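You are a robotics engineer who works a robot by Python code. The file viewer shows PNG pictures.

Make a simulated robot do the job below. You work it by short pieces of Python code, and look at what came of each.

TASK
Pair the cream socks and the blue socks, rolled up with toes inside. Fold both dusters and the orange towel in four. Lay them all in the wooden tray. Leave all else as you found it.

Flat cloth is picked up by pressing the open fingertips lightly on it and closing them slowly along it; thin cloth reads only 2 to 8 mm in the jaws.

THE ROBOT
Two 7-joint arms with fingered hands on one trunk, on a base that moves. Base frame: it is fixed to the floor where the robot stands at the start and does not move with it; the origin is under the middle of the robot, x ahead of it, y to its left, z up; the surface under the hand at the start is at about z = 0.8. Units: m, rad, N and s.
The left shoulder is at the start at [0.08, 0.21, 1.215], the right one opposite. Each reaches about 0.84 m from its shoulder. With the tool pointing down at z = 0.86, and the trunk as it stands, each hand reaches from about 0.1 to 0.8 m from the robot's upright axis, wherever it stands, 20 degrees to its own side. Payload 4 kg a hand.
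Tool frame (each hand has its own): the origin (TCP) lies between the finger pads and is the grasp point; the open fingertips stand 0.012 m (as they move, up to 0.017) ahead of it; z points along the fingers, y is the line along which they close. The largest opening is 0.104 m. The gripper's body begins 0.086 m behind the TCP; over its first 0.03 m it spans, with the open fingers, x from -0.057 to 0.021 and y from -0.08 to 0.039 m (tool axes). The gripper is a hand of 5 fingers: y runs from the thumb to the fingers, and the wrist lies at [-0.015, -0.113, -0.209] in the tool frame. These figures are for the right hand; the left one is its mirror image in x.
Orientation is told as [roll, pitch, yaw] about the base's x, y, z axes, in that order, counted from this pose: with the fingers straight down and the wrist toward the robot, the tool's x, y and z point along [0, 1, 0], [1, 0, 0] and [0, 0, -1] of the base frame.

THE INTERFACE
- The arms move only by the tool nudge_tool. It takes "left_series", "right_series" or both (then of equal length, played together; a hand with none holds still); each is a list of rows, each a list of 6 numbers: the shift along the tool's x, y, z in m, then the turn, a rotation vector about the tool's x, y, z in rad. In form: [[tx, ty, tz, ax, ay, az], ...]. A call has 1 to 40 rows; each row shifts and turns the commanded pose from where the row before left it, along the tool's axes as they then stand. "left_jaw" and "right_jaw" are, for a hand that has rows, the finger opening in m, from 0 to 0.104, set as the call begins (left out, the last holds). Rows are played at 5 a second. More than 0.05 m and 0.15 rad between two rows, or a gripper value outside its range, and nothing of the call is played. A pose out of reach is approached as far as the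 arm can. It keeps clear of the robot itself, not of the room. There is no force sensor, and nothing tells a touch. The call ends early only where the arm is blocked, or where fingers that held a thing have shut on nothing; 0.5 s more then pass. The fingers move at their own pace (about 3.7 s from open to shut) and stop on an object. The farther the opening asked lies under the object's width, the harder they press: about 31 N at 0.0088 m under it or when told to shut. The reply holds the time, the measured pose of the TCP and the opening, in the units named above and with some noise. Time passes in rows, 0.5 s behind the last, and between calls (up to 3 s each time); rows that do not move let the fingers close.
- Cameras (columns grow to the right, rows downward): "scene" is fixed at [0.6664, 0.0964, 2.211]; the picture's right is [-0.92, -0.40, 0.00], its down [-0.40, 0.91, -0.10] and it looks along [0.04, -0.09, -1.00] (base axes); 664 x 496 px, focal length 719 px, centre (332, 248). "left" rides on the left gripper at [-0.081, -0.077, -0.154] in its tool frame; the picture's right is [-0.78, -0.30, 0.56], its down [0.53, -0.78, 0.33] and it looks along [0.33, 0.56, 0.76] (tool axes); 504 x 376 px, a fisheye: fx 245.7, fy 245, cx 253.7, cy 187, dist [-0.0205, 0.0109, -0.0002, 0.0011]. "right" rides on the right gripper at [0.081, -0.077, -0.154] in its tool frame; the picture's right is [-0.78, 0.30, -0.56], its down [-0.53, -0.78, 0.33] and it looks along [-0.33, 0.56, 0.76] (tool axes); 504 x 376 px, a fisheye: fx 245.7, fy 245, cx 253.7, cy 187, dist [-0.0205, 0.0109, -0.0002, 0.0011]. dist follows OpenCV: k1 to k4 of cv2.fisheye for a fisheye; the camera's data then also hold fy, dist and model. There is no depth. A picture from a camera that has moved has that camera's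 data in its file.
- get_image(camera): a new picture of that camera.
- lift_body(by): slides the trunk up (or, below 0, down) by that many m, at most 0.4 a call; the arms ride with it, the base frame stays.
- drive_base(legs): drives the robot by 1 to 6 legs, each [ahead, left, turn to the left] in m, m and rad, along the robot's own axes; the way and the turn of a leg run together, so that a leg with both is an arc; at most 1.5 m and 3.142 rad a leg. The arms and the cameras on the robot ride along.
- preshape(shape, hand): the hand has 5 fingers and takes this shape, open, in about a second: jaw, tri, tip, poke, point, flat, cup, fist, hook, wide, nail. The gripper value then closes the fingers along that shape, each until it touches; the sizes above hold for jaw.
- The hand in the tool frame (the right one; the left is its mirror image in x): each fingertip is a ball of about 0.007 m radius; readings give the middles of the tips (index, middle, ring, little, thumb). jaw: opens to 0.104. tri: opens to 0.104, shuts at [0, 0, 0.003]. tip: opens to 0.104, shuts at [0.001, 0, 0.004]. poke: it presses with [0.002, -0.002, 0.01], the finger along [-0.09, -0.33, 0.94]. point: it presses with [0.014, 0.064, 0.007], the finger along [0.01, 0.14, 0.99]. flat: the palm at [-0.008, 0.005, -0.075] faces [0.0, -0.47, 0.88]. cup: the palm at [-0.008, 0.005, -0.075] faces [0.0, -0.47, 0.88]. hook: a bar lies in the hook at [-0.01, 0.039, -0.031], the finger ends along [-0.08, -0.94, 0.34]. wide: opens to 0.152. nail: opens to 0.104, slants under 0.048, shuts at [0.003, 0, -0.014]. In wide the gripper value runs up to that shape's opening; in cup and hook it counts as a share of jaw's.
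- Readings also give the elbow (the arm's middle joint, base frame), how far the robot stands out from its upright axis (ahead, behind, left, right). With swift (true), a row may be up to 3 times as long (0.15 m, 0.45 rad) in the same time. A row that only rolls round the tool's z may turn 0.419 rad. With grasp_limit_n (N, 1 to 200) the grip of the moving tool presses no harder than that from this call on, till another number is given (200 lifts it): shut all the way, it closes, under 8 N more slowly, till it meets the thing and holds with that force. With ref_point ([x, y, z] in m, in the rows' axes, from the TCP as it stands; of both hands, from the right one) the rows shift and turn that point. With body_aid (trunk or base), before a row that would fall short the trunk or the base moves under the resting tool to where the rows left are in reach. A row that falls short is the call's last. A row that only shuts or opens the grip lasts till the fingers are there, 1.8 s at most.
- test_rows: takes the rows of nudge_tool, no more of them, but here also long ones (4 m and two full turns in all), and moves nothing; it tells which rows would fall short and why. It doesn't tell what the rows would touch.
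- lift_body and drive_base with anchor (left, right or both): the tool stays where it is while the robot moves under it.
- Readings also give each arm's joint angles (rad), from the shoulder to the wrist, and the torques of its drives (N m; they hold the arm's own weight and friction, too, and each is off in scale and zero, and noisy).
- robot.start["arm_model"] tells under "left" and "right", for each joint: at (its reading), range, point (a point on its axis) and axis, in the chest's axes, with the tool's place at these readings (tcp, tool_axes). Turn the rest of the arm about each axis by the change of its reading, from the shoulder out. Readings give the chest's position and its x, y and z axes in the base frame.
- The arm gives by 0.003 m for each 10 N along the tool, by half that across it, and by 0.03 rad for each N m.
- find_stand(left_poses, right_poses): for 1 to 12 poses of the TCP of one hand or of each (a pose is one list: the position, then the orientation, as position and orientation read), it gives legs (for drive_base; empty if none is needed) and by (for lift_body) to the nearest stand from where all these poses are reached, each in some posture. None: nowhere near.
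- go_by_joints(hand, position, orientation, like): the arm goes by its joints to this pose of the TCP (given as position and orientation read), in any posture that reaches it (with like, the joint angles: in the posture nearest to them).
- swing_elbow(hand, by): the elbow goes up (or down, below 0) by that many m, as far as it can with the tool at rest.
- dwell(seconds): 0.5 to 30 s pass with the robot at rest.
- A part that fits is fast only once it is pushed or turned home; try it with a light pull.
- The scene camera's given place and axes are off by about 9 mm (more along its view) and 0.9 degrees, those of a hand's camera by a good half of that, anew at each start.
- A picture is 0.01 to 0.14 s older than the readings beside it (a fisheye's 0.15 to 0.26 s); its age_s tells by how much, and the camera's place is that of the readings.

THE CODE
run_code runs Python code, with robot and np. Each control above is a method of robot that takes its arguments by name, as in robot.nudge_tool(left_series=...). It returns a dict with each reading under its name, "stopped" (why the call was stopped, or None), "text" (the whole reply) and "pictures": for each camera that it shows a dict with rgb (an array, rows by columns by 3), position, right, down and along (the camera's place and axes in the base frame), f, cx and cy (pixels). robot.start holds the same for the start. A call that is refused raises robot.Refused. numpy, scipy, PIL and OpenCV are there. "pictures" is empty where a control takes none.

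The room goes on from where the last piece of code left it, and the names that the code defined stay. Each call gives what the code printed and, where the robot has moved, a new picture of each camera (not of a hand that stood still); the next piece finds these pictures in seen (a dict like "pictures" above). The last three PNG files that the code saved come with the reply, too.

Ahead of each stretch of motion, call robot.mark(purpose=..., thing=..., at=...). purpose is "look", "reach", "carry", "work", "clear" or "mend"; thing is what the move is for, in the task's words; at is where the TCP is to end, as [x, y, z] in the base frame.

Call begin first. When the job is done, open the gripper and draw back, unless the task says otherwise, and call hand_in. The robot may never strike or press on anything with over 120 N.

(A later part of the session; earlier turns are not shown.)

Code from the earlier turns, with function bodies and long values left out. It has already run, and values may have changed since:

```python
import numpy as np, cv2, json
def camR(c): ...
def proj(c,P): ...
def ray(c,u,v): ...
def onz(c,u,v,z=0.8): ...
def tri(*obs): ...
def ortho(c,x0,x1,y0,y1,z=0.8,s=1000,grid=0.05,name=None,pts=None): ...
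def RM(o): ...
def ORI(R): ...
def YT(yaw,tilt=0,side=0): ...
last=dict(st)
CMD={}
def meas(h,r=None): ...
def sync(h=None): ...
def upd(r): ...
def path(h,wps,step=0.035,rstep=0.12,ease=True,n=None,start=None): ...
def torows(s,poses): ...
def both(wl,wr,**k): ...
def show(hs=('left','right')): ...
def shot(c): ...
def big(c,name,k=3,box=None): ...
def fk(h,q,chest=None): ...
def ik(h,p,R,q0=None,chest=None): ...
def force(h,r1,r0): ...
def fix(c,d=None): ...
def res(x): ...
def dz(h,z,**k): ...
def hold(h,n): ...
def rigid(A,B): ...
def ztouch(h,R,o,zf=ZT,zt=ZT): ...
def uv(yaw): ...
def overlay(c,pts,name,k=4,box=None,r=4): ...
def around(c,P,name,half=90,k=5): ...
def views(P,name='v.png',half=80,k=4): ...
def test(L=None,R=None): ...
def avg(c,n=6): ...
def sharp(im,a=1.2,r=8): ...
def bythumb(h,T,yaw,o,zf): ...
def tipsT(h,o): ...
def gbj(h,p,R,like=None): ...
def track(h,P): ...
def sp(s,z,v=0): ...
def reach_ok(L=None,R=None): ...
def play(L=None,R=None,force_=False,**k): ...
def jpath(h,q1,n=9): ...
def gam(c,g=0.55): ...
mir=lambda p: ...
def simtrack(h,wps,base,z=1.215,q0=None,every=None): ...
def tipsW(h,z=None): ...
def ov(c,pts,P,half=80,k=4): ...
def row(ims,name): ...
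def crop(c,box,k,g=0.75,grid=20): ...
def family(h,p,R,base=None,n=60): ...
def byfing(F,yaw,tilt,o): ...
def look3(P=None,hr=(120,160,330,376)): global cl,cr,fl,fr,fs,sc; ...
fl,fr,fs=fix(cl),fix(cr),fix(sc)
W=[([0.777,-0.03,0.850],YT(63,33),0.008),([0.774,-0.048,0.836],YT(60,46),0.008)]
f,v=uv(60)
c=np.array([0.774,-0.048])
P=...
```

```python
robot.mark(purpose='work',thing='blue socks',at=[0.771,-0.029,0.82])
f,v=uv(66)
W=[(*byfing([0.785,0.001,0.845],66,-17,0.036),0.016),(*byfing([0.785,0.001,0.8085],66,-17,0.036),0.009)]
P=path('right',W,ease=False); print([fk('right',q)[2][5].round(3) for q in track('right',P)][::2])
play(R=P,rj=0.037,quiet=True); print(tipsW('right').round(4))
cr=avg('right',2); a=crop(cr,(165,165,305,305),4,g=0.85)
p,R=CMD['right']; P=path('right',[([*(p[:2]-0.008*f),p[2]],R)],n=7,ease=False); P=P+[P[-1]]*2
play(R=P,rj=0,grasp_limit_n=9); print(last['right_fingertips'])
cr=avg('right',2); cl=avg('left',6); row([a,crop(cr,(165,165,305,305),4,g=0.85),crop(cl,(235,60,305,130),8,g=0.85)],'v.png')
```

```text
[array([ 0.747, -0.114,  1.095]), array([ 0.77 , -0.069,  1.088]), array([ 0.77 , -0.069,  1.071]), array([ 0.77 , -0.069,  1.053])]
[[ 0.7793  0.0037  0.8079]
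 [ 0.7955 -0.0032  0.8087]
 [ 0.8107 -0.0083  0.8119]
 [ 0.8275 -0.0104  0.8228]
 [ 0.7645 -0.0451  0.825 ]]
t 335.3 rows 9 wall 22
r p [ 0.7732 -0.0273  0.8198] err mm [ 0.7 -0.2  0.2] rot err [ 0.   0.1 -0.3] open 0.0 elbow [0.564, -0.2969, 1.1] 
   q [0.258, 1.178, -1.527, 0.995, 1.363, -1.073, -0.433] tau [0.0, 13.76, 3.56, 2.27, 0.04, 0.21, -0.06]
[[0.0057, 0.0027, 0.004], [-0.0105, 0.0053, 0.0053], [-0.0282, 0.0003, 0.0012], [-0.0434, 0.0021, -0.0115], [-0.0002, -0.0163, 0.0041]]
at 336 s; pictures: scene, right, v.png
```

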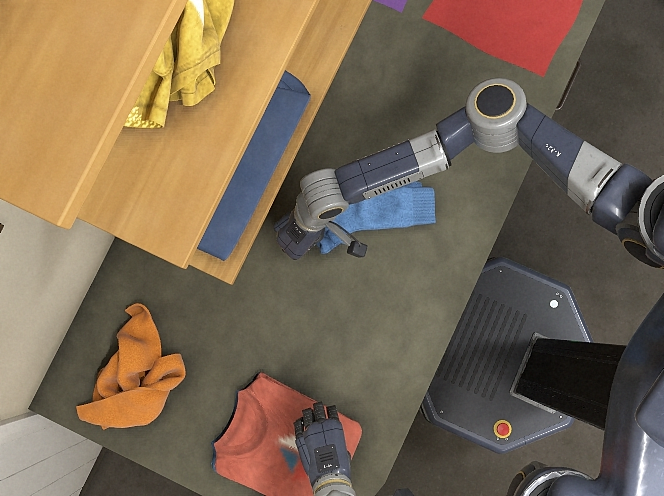

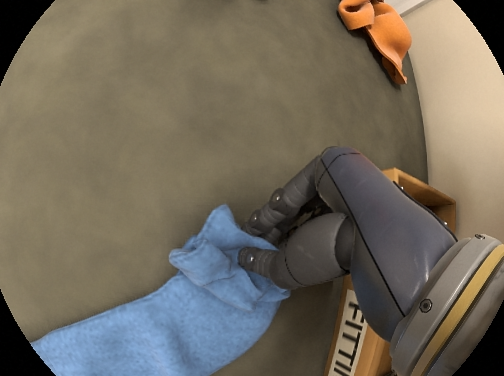

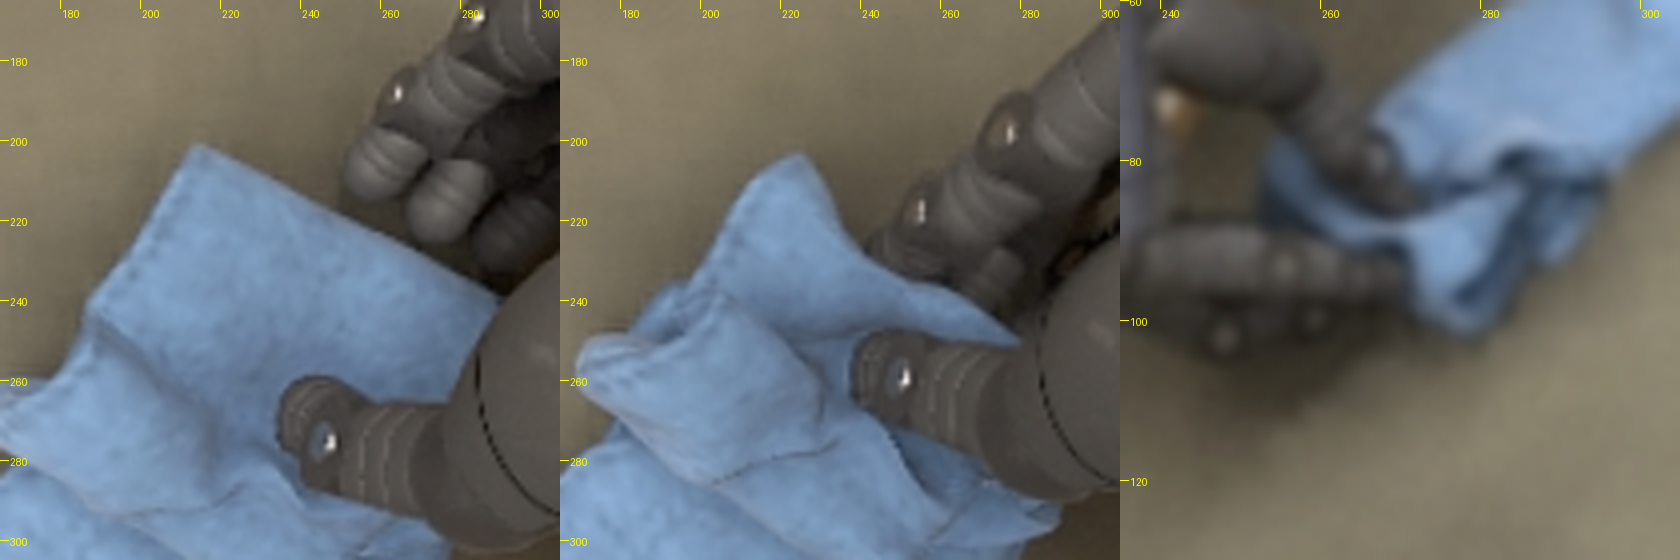

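```python
robot.mark(purpose='work',thing='blue socks',at=[0.722,-0.106,0.856])
W=[([0.768,-0.043,0.85],YT(62,0),0.009),([0.75,-0.078,0.866],YT(50,18),0.009),([0.724,-0.105,0.857],YT(37,36),0.009)]
P=path('right',W,rstep=0.1); print(len(P),track('right',P).round(2)[::3]); play(R=P); look3()
```

```text
15 [[ 0.28  1.17 -1.52  1.01  1.36 -1.06 -0.44]
 [ 0.49  1.11 -1.5   1.23  1.35 -0.94 -0.44]
 [ 0.73  0.99 -1.51  1.43  1.27 -0.8  -0.42]
 [ 1.    0.83 -1.59  1.59  1.19 -0.64 -0.45]
 [ 1.35  0.66 -1.82  1.69  1.19 -0.37 -0.6 ]]
t 338.9 rows 15 wall 39
r p [ 0.7244 -0.1061  0.857 ] err mm [ 0.4 -1.1  0. ] rot err [-0.  -0.1 -0.1] open 0.0 elbow [0.299, -0.395, 0.981] 
   q [1.487, 0.646, -1.958, 1.698, 1.346, -0.236, -0.785] tau [-0.7, 4.95, 3.44, 5.93, 0.22, 0.88, 0.02]
at 339 s; pictures: scene, right, v.png
```

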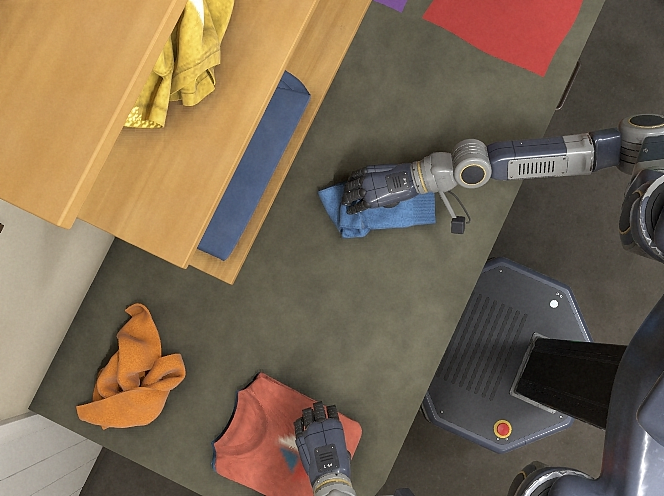

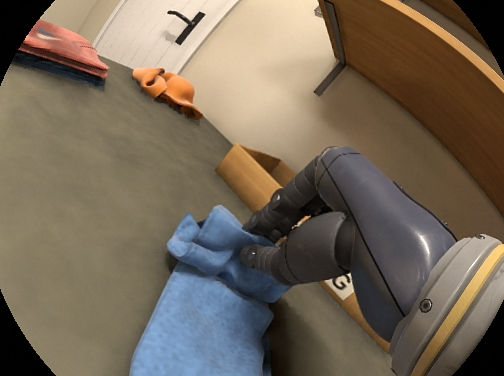

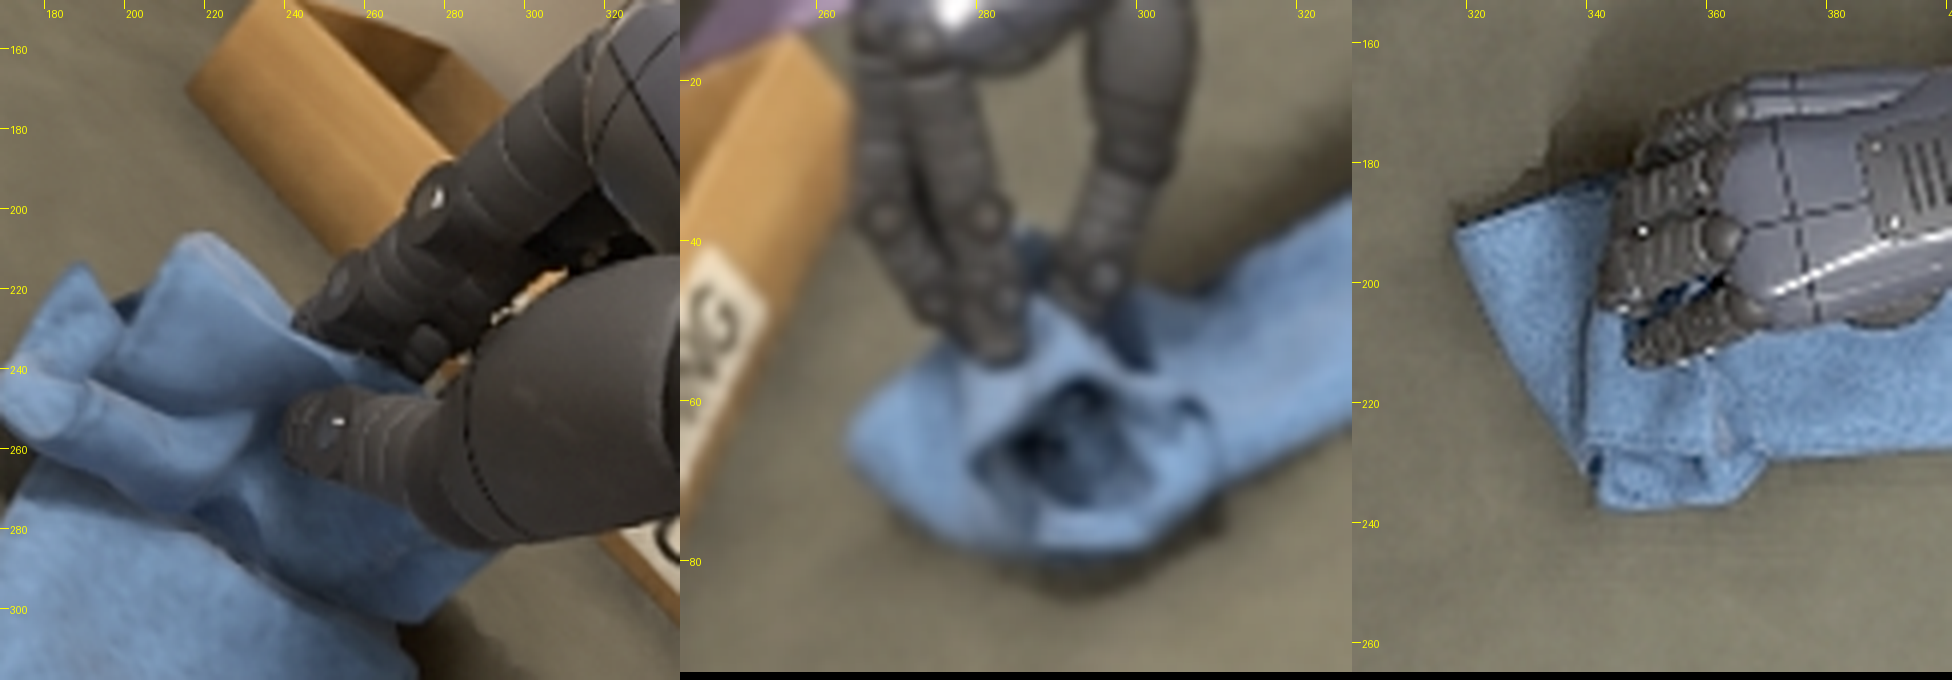

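```python
robot.mark(purpose='work',thing='blue socks',at=[0.66,-0.14,0.838])
f,v=uv(28); c=np.array([0.706,-0.116])
P1=path('right',[([*c,0.849],YT(28,38))],step=0.007,rstep=0.08,ease=False)
P=path('right',[([*(c-0.016*f),0.845],YT(28,24),0.004),([*(c-0.032*f),0.841],YT(27,10),0.004),([*(c-0.055*f),0.836],YT(26,2),0.005),([*(c-0.060*f),0.856],YT(26,-2),0.01),([*(c-0.02*f),0.885],YT(32,-8),0.018)],rstep=0.1,ease=False,start=P1[-1])
print(track('right',P1+P).round(2)[::2])
play(R=P1,quiet=True); play(R=P,rj=0.034); look3([0.72,-0.11,0.82])
row([ortho(fs,0.62,0.82,-0.21,-0.02,z=0.82,s=3200,grid=0.02),ortho(fr,0.62,0.82,-0.21,-0.02,z=0.82,s=3200,grid=0.02),ortho(fl,0.62,0.82,-0.21,-0.02,z=0.82,s=3200,grid=0.02)],'o.png')
```

```text
[[ 1.57  0.58 -1.99  1.71  1.24 -0.24 -0.74]
 [ 1.76  0.5  -2.13  1.75  1.08 -0.22 -0.69]
 [ 1.82  0.5  -2.17  1.8   0.75 -0.27 -0.37]
 [ 1.82  0.45 -2.11  1.85  0.64 -0.48 -0.28]
 [ 1.77  0.4  -2.02  1.88  0.56 -0.69 -0.24]
 [ 1.67  0.33 -1.89  1.9   0.49 -0.9  -0.21]
 [ 1.54  0.3  -1.75  1.91  0.45 -1.05 -0.19]
 [ 1.51  0.3  -1.72  1.92  0.43 -1.13 -0.16]
 [ 1.45  0.31 -1.66  1.93  0.41 -1.2  -0.14]
 [ 1.25  0.39 -1.5   1.95  0.45 -1.33 -0.04]
 [ 0.97  0.59 -1.32  1.88  0.59 -1.42  0.05]]
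t 344.5 rows 18 wall 34
r p [ 0.6887 -0.1254  0.8847] err mm [ 0.4 -0.  -0.3] rot err [-0.1  0.2 -0. ] open 0.032 elbow [0.416, -0.361, 0.984] 
   q [0.831, 0.71, -1.258, 1.801, 0.681, -1.445, 0.096] tau [0.29, 7.64, 3.19, 4.79, -0.17, 0.8, -0.07]
at 344 s; pictures: scene, right, v.png, o.png
```

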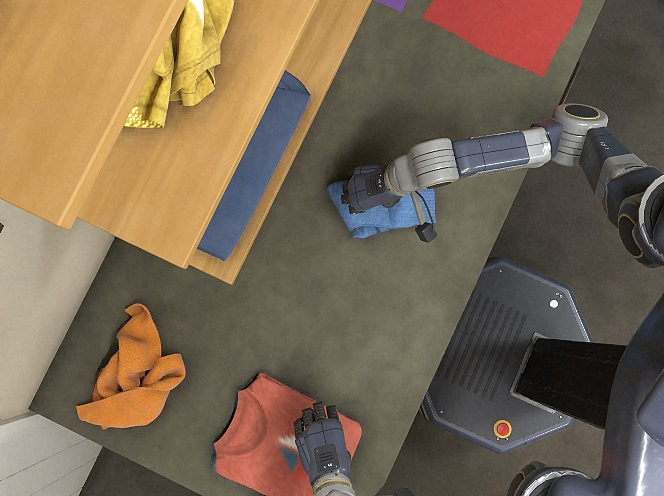

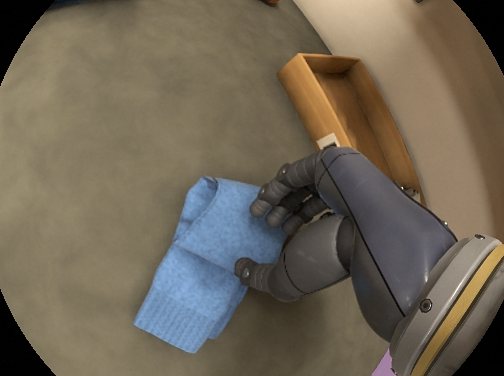

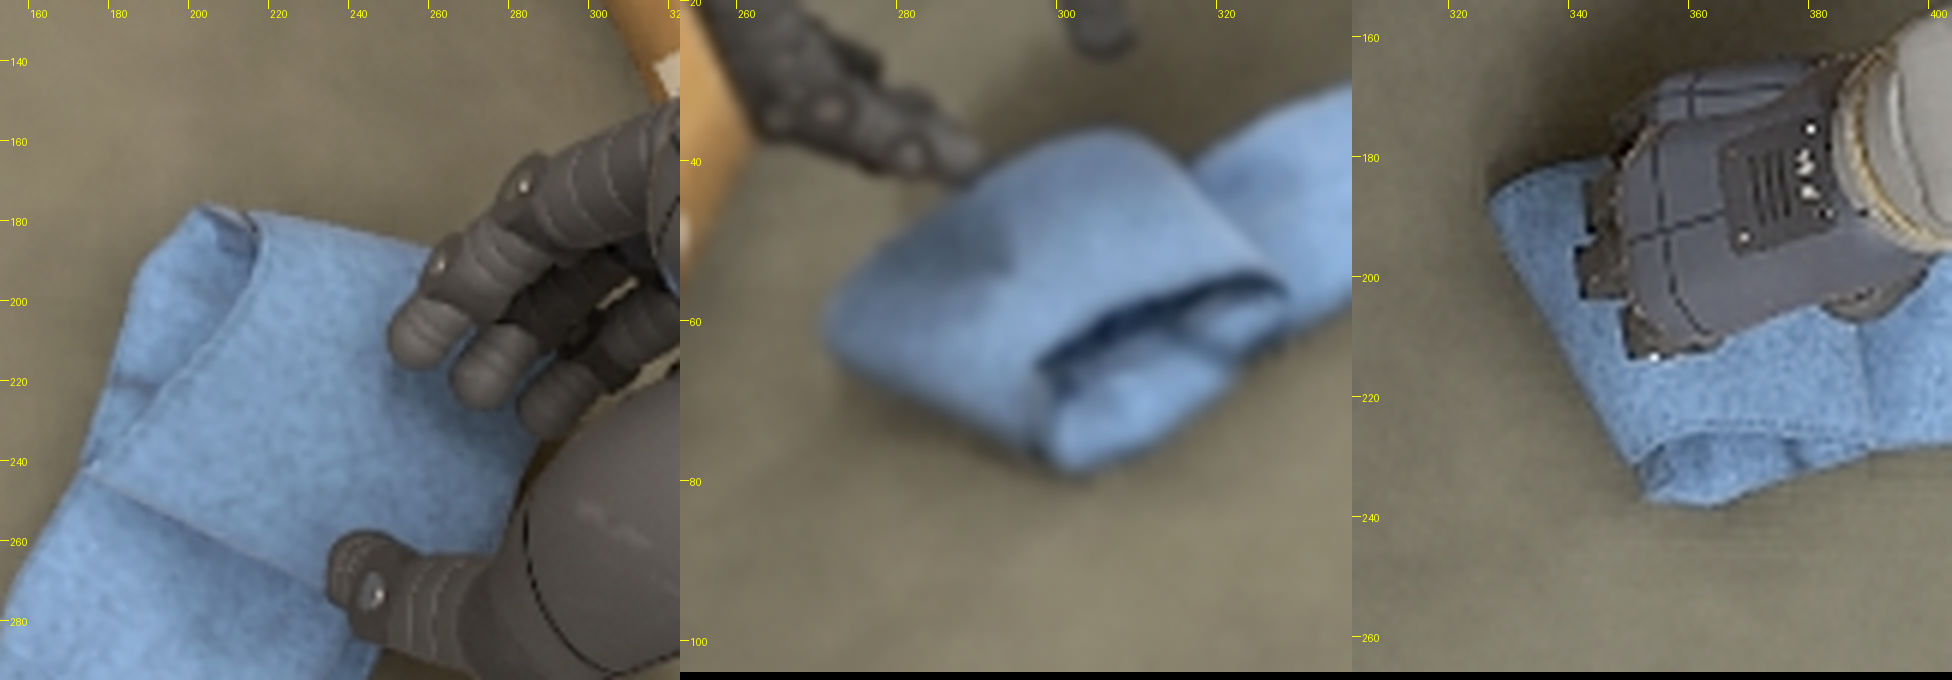

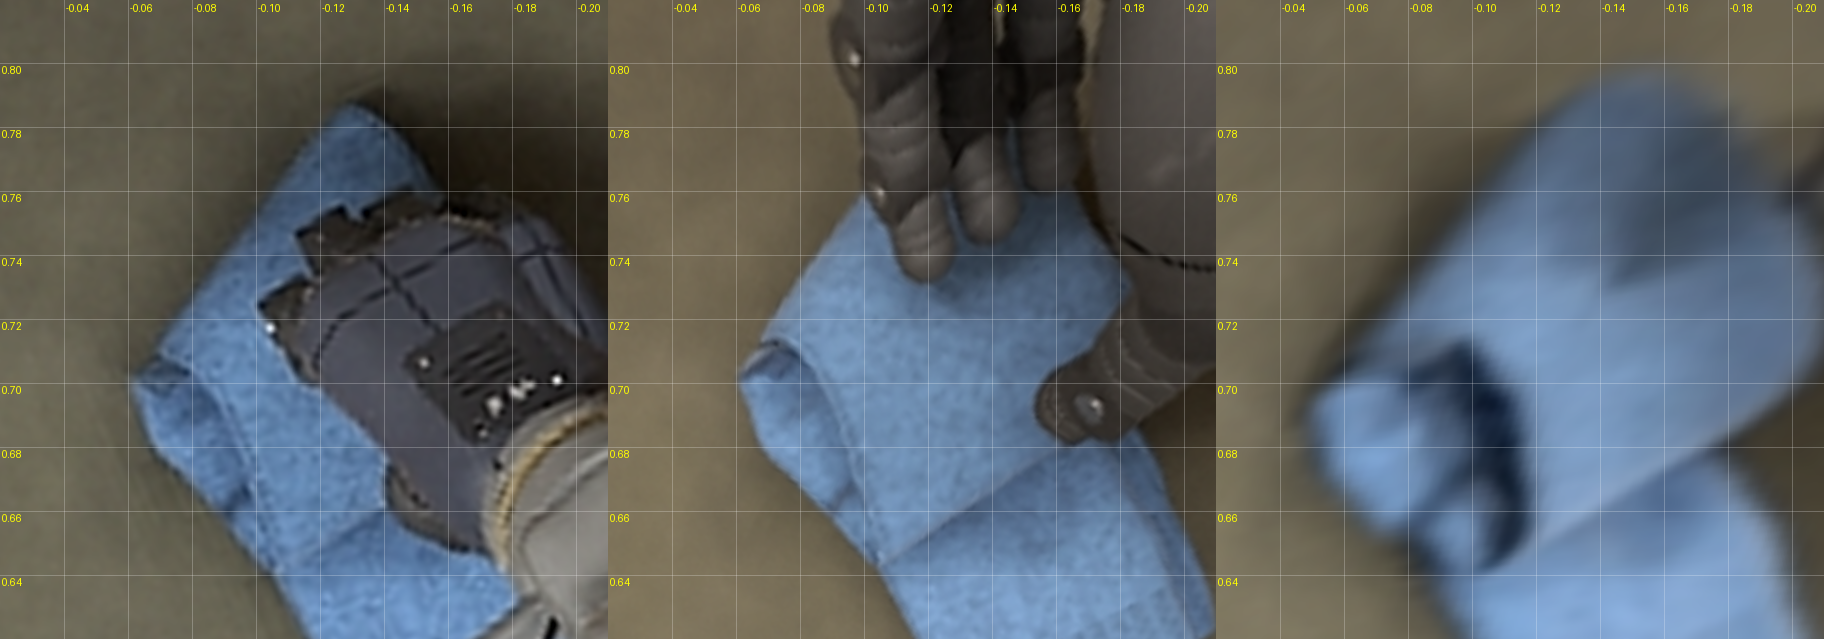

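```python
robot.mark(purpose='reach',thing='blue socks',at=[0.722,-0.105,0.82])
r=upd(robot.drive_base(legs=[[-0.01,-0.19,0]],anchor='right')); sync(); print(r['stopped'],r['time'],r['robot x, y, heading']); show()
f,v=uv(45)
W=[(*byfing([0.748,-0.079,0.855],45,-14,0.054),0.018),(*byfing([0.748,-0.079,0.8085],45,-14,0.054),0.01)]
P=path('right',W,ease=False)
play(R=P,rj=0.055,quiet=True); print(tipsW('right').round(4)); show(['right'])
look3([0.71,-0.12,0.82])
```

```text
None 348.8 [0.2134, -0.1873, 0.004]
l p [0.5877 0.083  0.9608] err mm [0. 0. 0.] rot err [0. 0. 0.] open 0.0356 elbow [0.261, 0.248, 1.02] 
   q [1.607, 0.88, -1.314, 1.998, 1.447, -1.478, -0.665] tau [0.13, 7.15, 3.3, 2.35, 0.63, 0.7, -0.14]
r p [ 0.688  -0.126   0.8854] err mm [0. 0. 0.] rot err [0. 0. 0.] open 0.032 elbow [0.512, -0.447, 1.017] 
   q [0.141, 0.874, -1.168, 1.513, 0.552, -1.403, 0.55] tau [-0.2, 11.5, 3.91, 4.33, -0.36, 0.66, -0.05]
[[ 0.7432 -0.074   0.8083]
 [ 0.7566 -0.0857  0.8094]
 [ 0.7682 -0.0961  0.8124]
 [ 0.7831 -0.104   0.8236]
 [ 0.7009 -0.1253  0.8264]]
r p [ 0.7255 -0.1008  0.821 ] err mm [0.1 0.8 0.4] rot err [-0.1  0.1 -0.3] open 0.0544 elbow [0.529, -0.407, 1.031] 
   q [-0.035, 0.939, -1.117, 1.072, 0.74, -1.201, 0.182] tau [-0.08, 12.29, 2.52, 4.72, -0.08, 0.39, 0.01]
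at 352 s; pictures: scene, right, left, v.png
```

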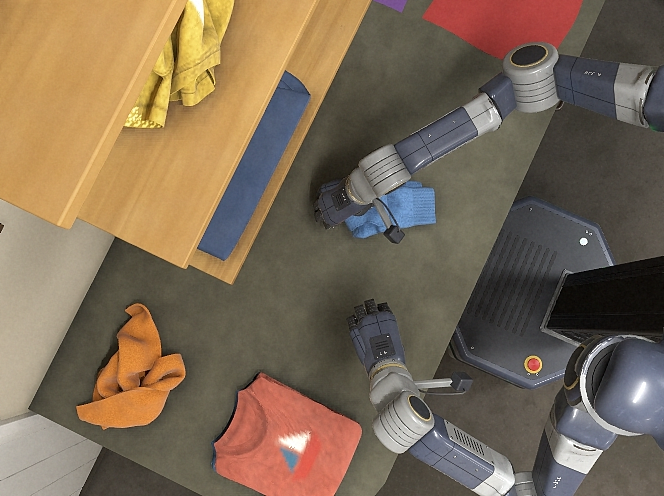

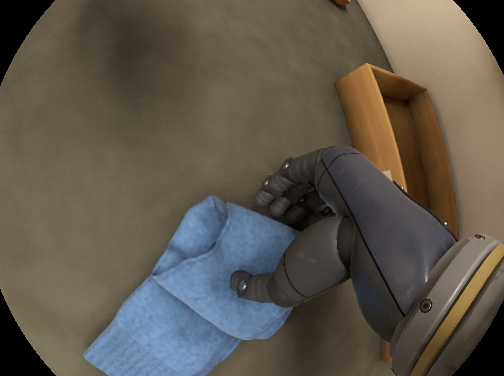

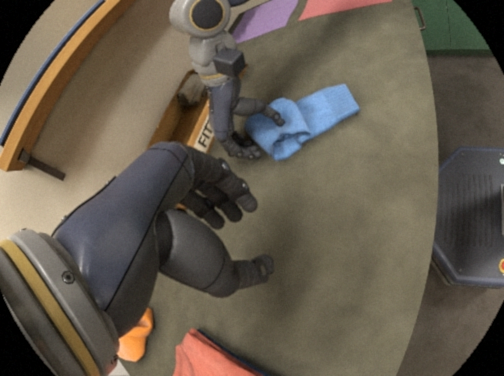

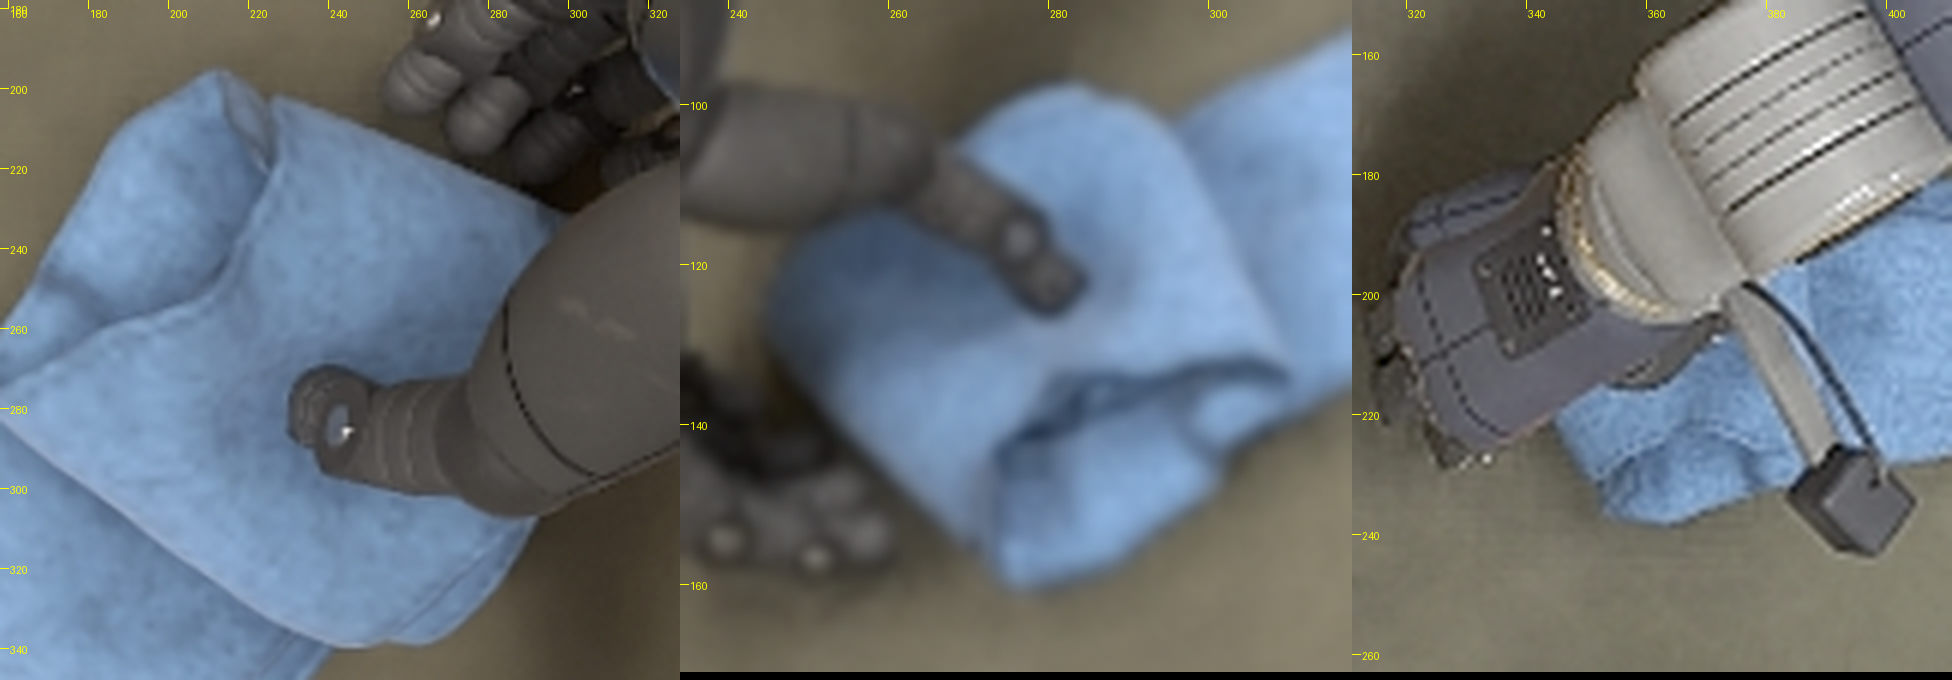

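```python
robot.mark(purpose='work',thing='blue socks',at=[0.69,-0.13,0.866])
p,R=CMD['right']; P=path('right',[([*(p[:2]-0.02*f),p[2]],YT(43,-14))],n=10,ease=False); P=P+[P[-1]]*2
play(R=P,rj=0,grasp_limit_n=9); print(last['right_fingertips'])
cr=avg('right',2); cl=avg('left',6); a=[crop(cr,(145,165,305,345),3,g=0.85),crop(cl,(235,85,325,175),6,g=0.85)]
W=[([0.704,-0.121,0.848],YT(40,2),0.009),([0.682,-0.136,0.866],YT(32,20),0.009)]
P=path('right',W,rstep=0.1); play(R=P)
cr=avg('right',2); cl=avg('left',6); a+=[crop(cr,(145,165,305,345),3,g=0.85),crop(cl,(245,65,335,155),6,g=0.85)]; row(a,'v.png')
```

```text
t 354.6 rows 12 wall 40
r p [ 0.7119 -0.1145  0.8212] err mm [0.7 1.3 0.6] rot err [-0.1 -0.2  0.3] open 0.0022 elbow [0.522, -0.424, 1.023] 
   q [0.037, 0.902, -1.161, 1.178, 0.707, -1.229, 0.241] tau [-0.12, 11.62, 2.74, 3.75, -0.06, 0.16, -0.04]
[[0.0058, 0.0055, 0.0044], [-0.0104, 0.004, 0.0053], [-0.0282, 0.0004, 0.0008], [-0.0427, 0.0005, -0.0122], [0.0005, -0.0191, 0.0028]]
t 356.9 rows 9 wall 33
r p [ 0.6825 -0.1346  0.8658] err mm [ 0.5  1.4 -0.2] rot err [-0.2  0.   0. ] open 0.0 elbow [0.364, -0.47, 0.932] 
   q [0.593, 0.349, -1.4, 1.775, -0.007, -0.887, 0.421] tau [0.16, 4.83, 1.5, 6.38, -0.45, 1.23, -0.09]
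at 357 s; pictures: scene, right
```

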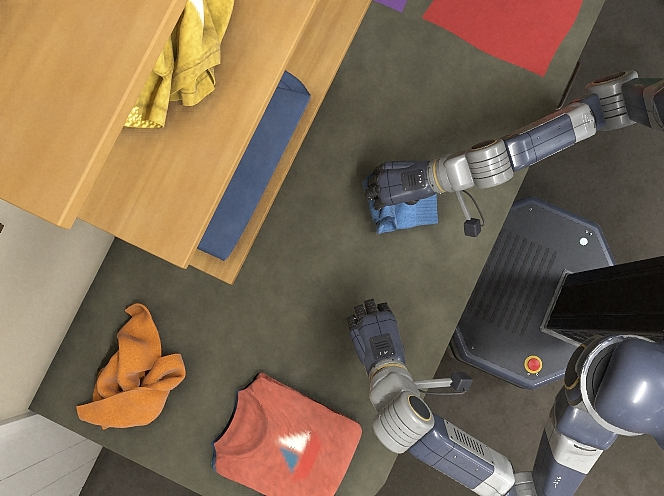

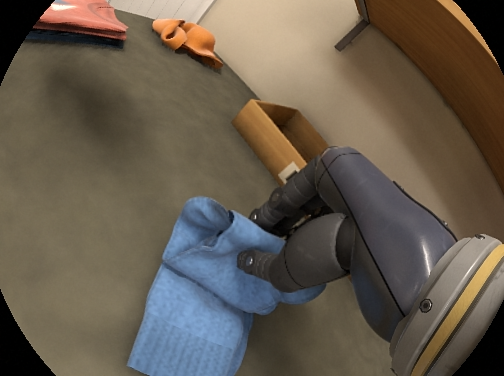

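```python
look3([0.68,-0.135,0.84]); crop(cr,(110,170,340,376),4,g=0.85).save('b.png')
```

```text
at 357 s; pictures: v.png, b.png
```

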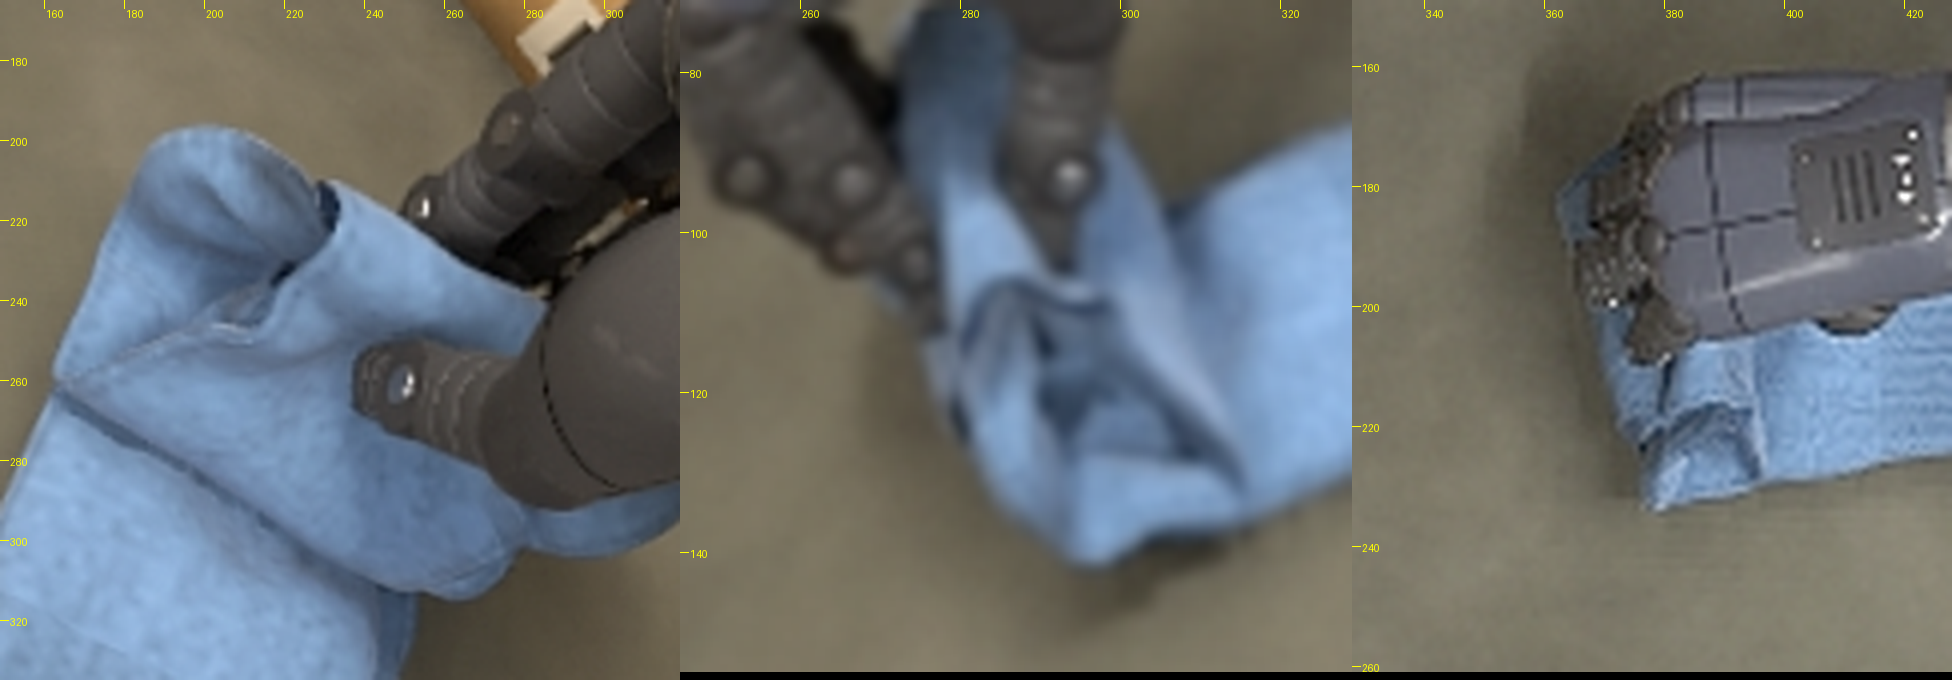

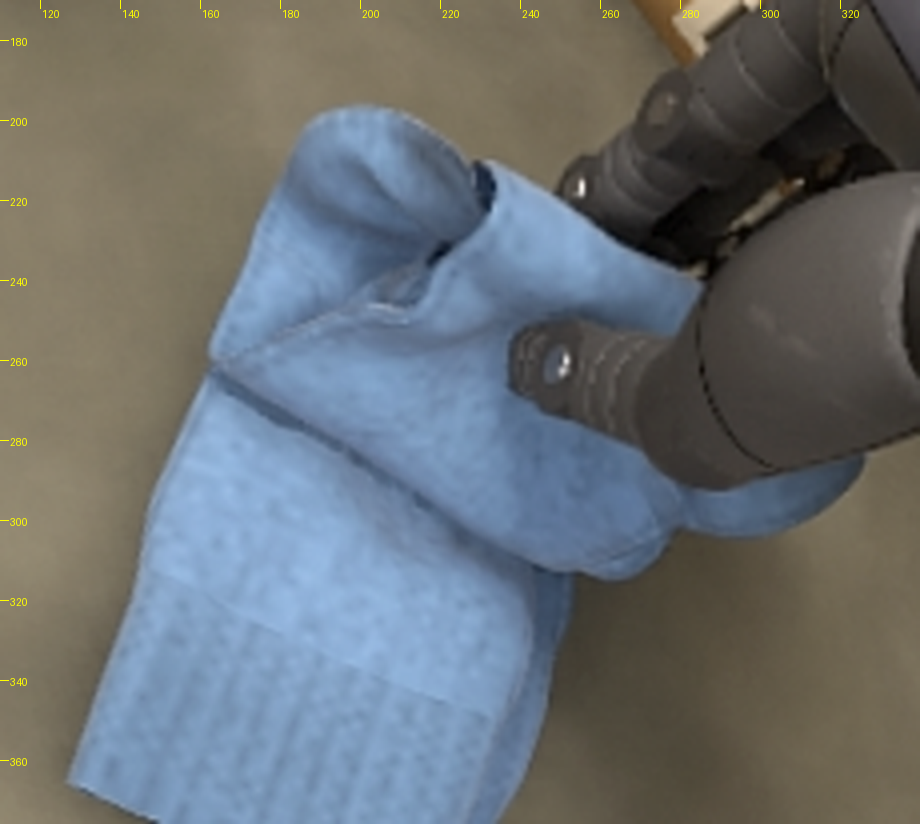

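```python
robot.mark(purpose='work',thing='blue socks',at=[0.645,-0.152,0.845])
W=[([0.66,-0.146,0.86],YT(27,36),0.008),([0.646,-0.152,0.845],YT(24,48),0.007)]
P=path('right',W,rstep=0.1); print(track('right',P).round(2)[::2]); play(R=P)
look3([0.65,-0.15,0.83])
```

```text
[[ 0.65  0.3  -1.43  1.78 -0.04 -0.85  0.4 ]
 [ 1.09  0.27 -1.91  1.81 -0.31 -0.67  0.61]
 [ 1.35  0.32 -2.27  1.79 -0.79 -0.56  1.1 ]
 [ 1.42  0.36 -2.43  1.72 -1.25 -0.58  1.57]
 [ 1.4   0.38 -2.47  1.66 -1.46 -0.65  1.79]]
t 359.4 rows 9 wall 38
r p [ 0.6464 -0.1505  0.8454] err mm [0.4 1.5 0.4] rot err [ 0.2 -0.1  0.2] open 0.0 elbow [0.296, -0.52, 0.94] 
   q [1.45, 0.363, -2.506, 1.667, -1.48, -0.63, 1.791] tau [-0.61, 0.11, 1.31, 6.81, -0.77, -0.53, -0.02]
at 360 s; pictures: scene, right, v.png
```

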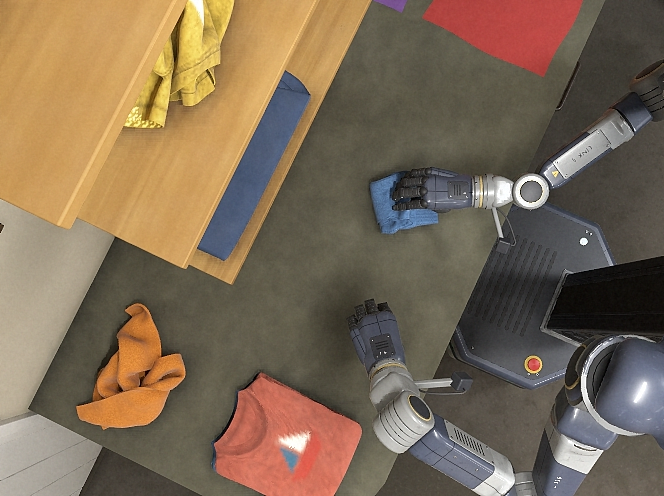

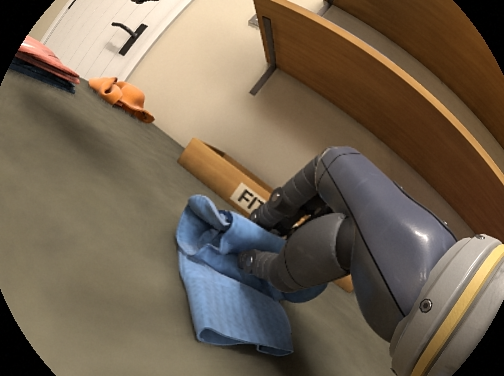

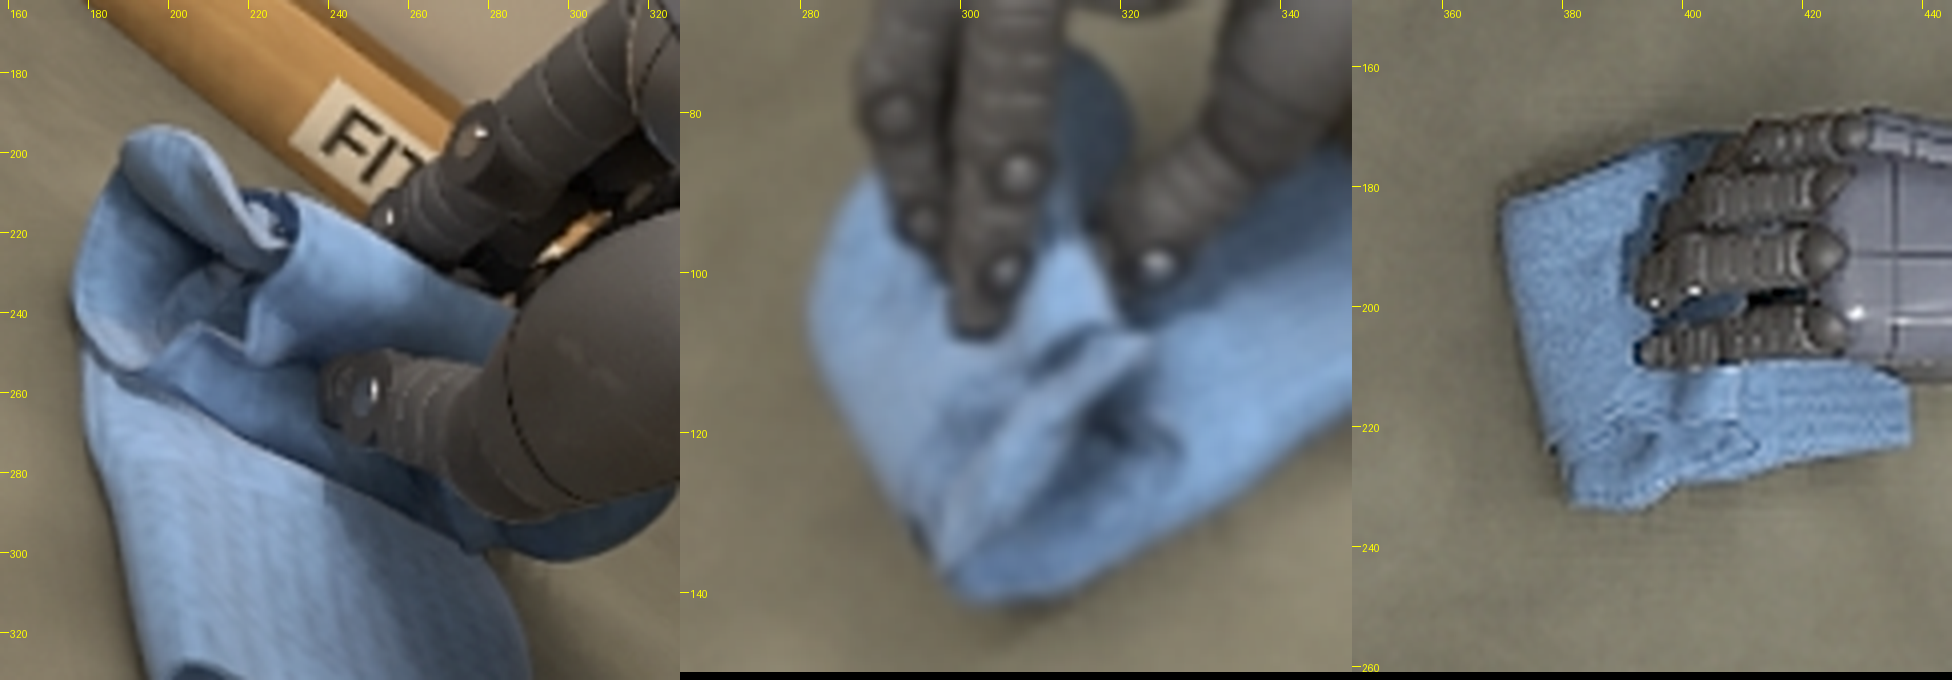

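```python
robot.mark(purpose='work',thing='blue socks',at=[0.605,-0.17,0.838])
f,v=uv(24); c=np.array([0.646,-0.152])
P=path('right',[([*(c-0.014*f),0.844],YT(24,30),0.004),([*(c-0.028*f),0.842],YT(24,14),0.004),([*(c-0.046*f),0.839],YT(24,4),0.005),([*(c-0.05*f),0.86],YT(24,0),0.01),([*(c-0.0*f),0.895],YT(24,-5),0.02)],rstep=0.11,ease=False)
print(track('right',P).round(2)[::3])
play(R=P,rj=0.04); look3([0.66,-0.145,0.82])
row([ortho(fs,0.55,0.75,-0.25,-0.06,z=0.82,s=3200,grid=0.02),ortho(fr,0.55,0.75,-0.25,-0.06,z=0.82,s=3200,grid=0.02),ortho(fl,0.55,0.75,-0.25,-0.06,z=0.82,s=3200,grid=0.02)],'o.png')
```

```text
[[ 1.44  0.37 -2.48  1.73 -1.22 -0.62  1.55]
 [ 1.28  0.35 -2.27  1.87 -0.57 -0.78  0.97]
 [ 1.15  0.2  -1.98  1.91 -0.24 -1.03  0.54]
 [ 1.16  0.02 -1.84  1.92 -0.18 -1.19  0.28]
 [ 1.39 -0.27 -1.9   1.94 -0.27 -1.37 -0.02]
 [ 1.76 -0.63 -2.09  1.76 -0.46 -1.49 -0.25]]
t 363.6 rows 16 wall 41
r p [ 0.6464 -0.1511  0.8953] err mm [0.4 0.9 0.3] rot err [-0.1 -0.1  0. ] open 0.04 elbow [0.456, -0.443, 0.967] 
   q [0.168, 0.63, -1.059, 1.77, 0.267, -1.576, 0.599] tau [0.3, 8.52, 2.12, 4.93, -0.5, 0.74, -0.08]
at 364 s; pictures: scene, right, v.png, o.png
```

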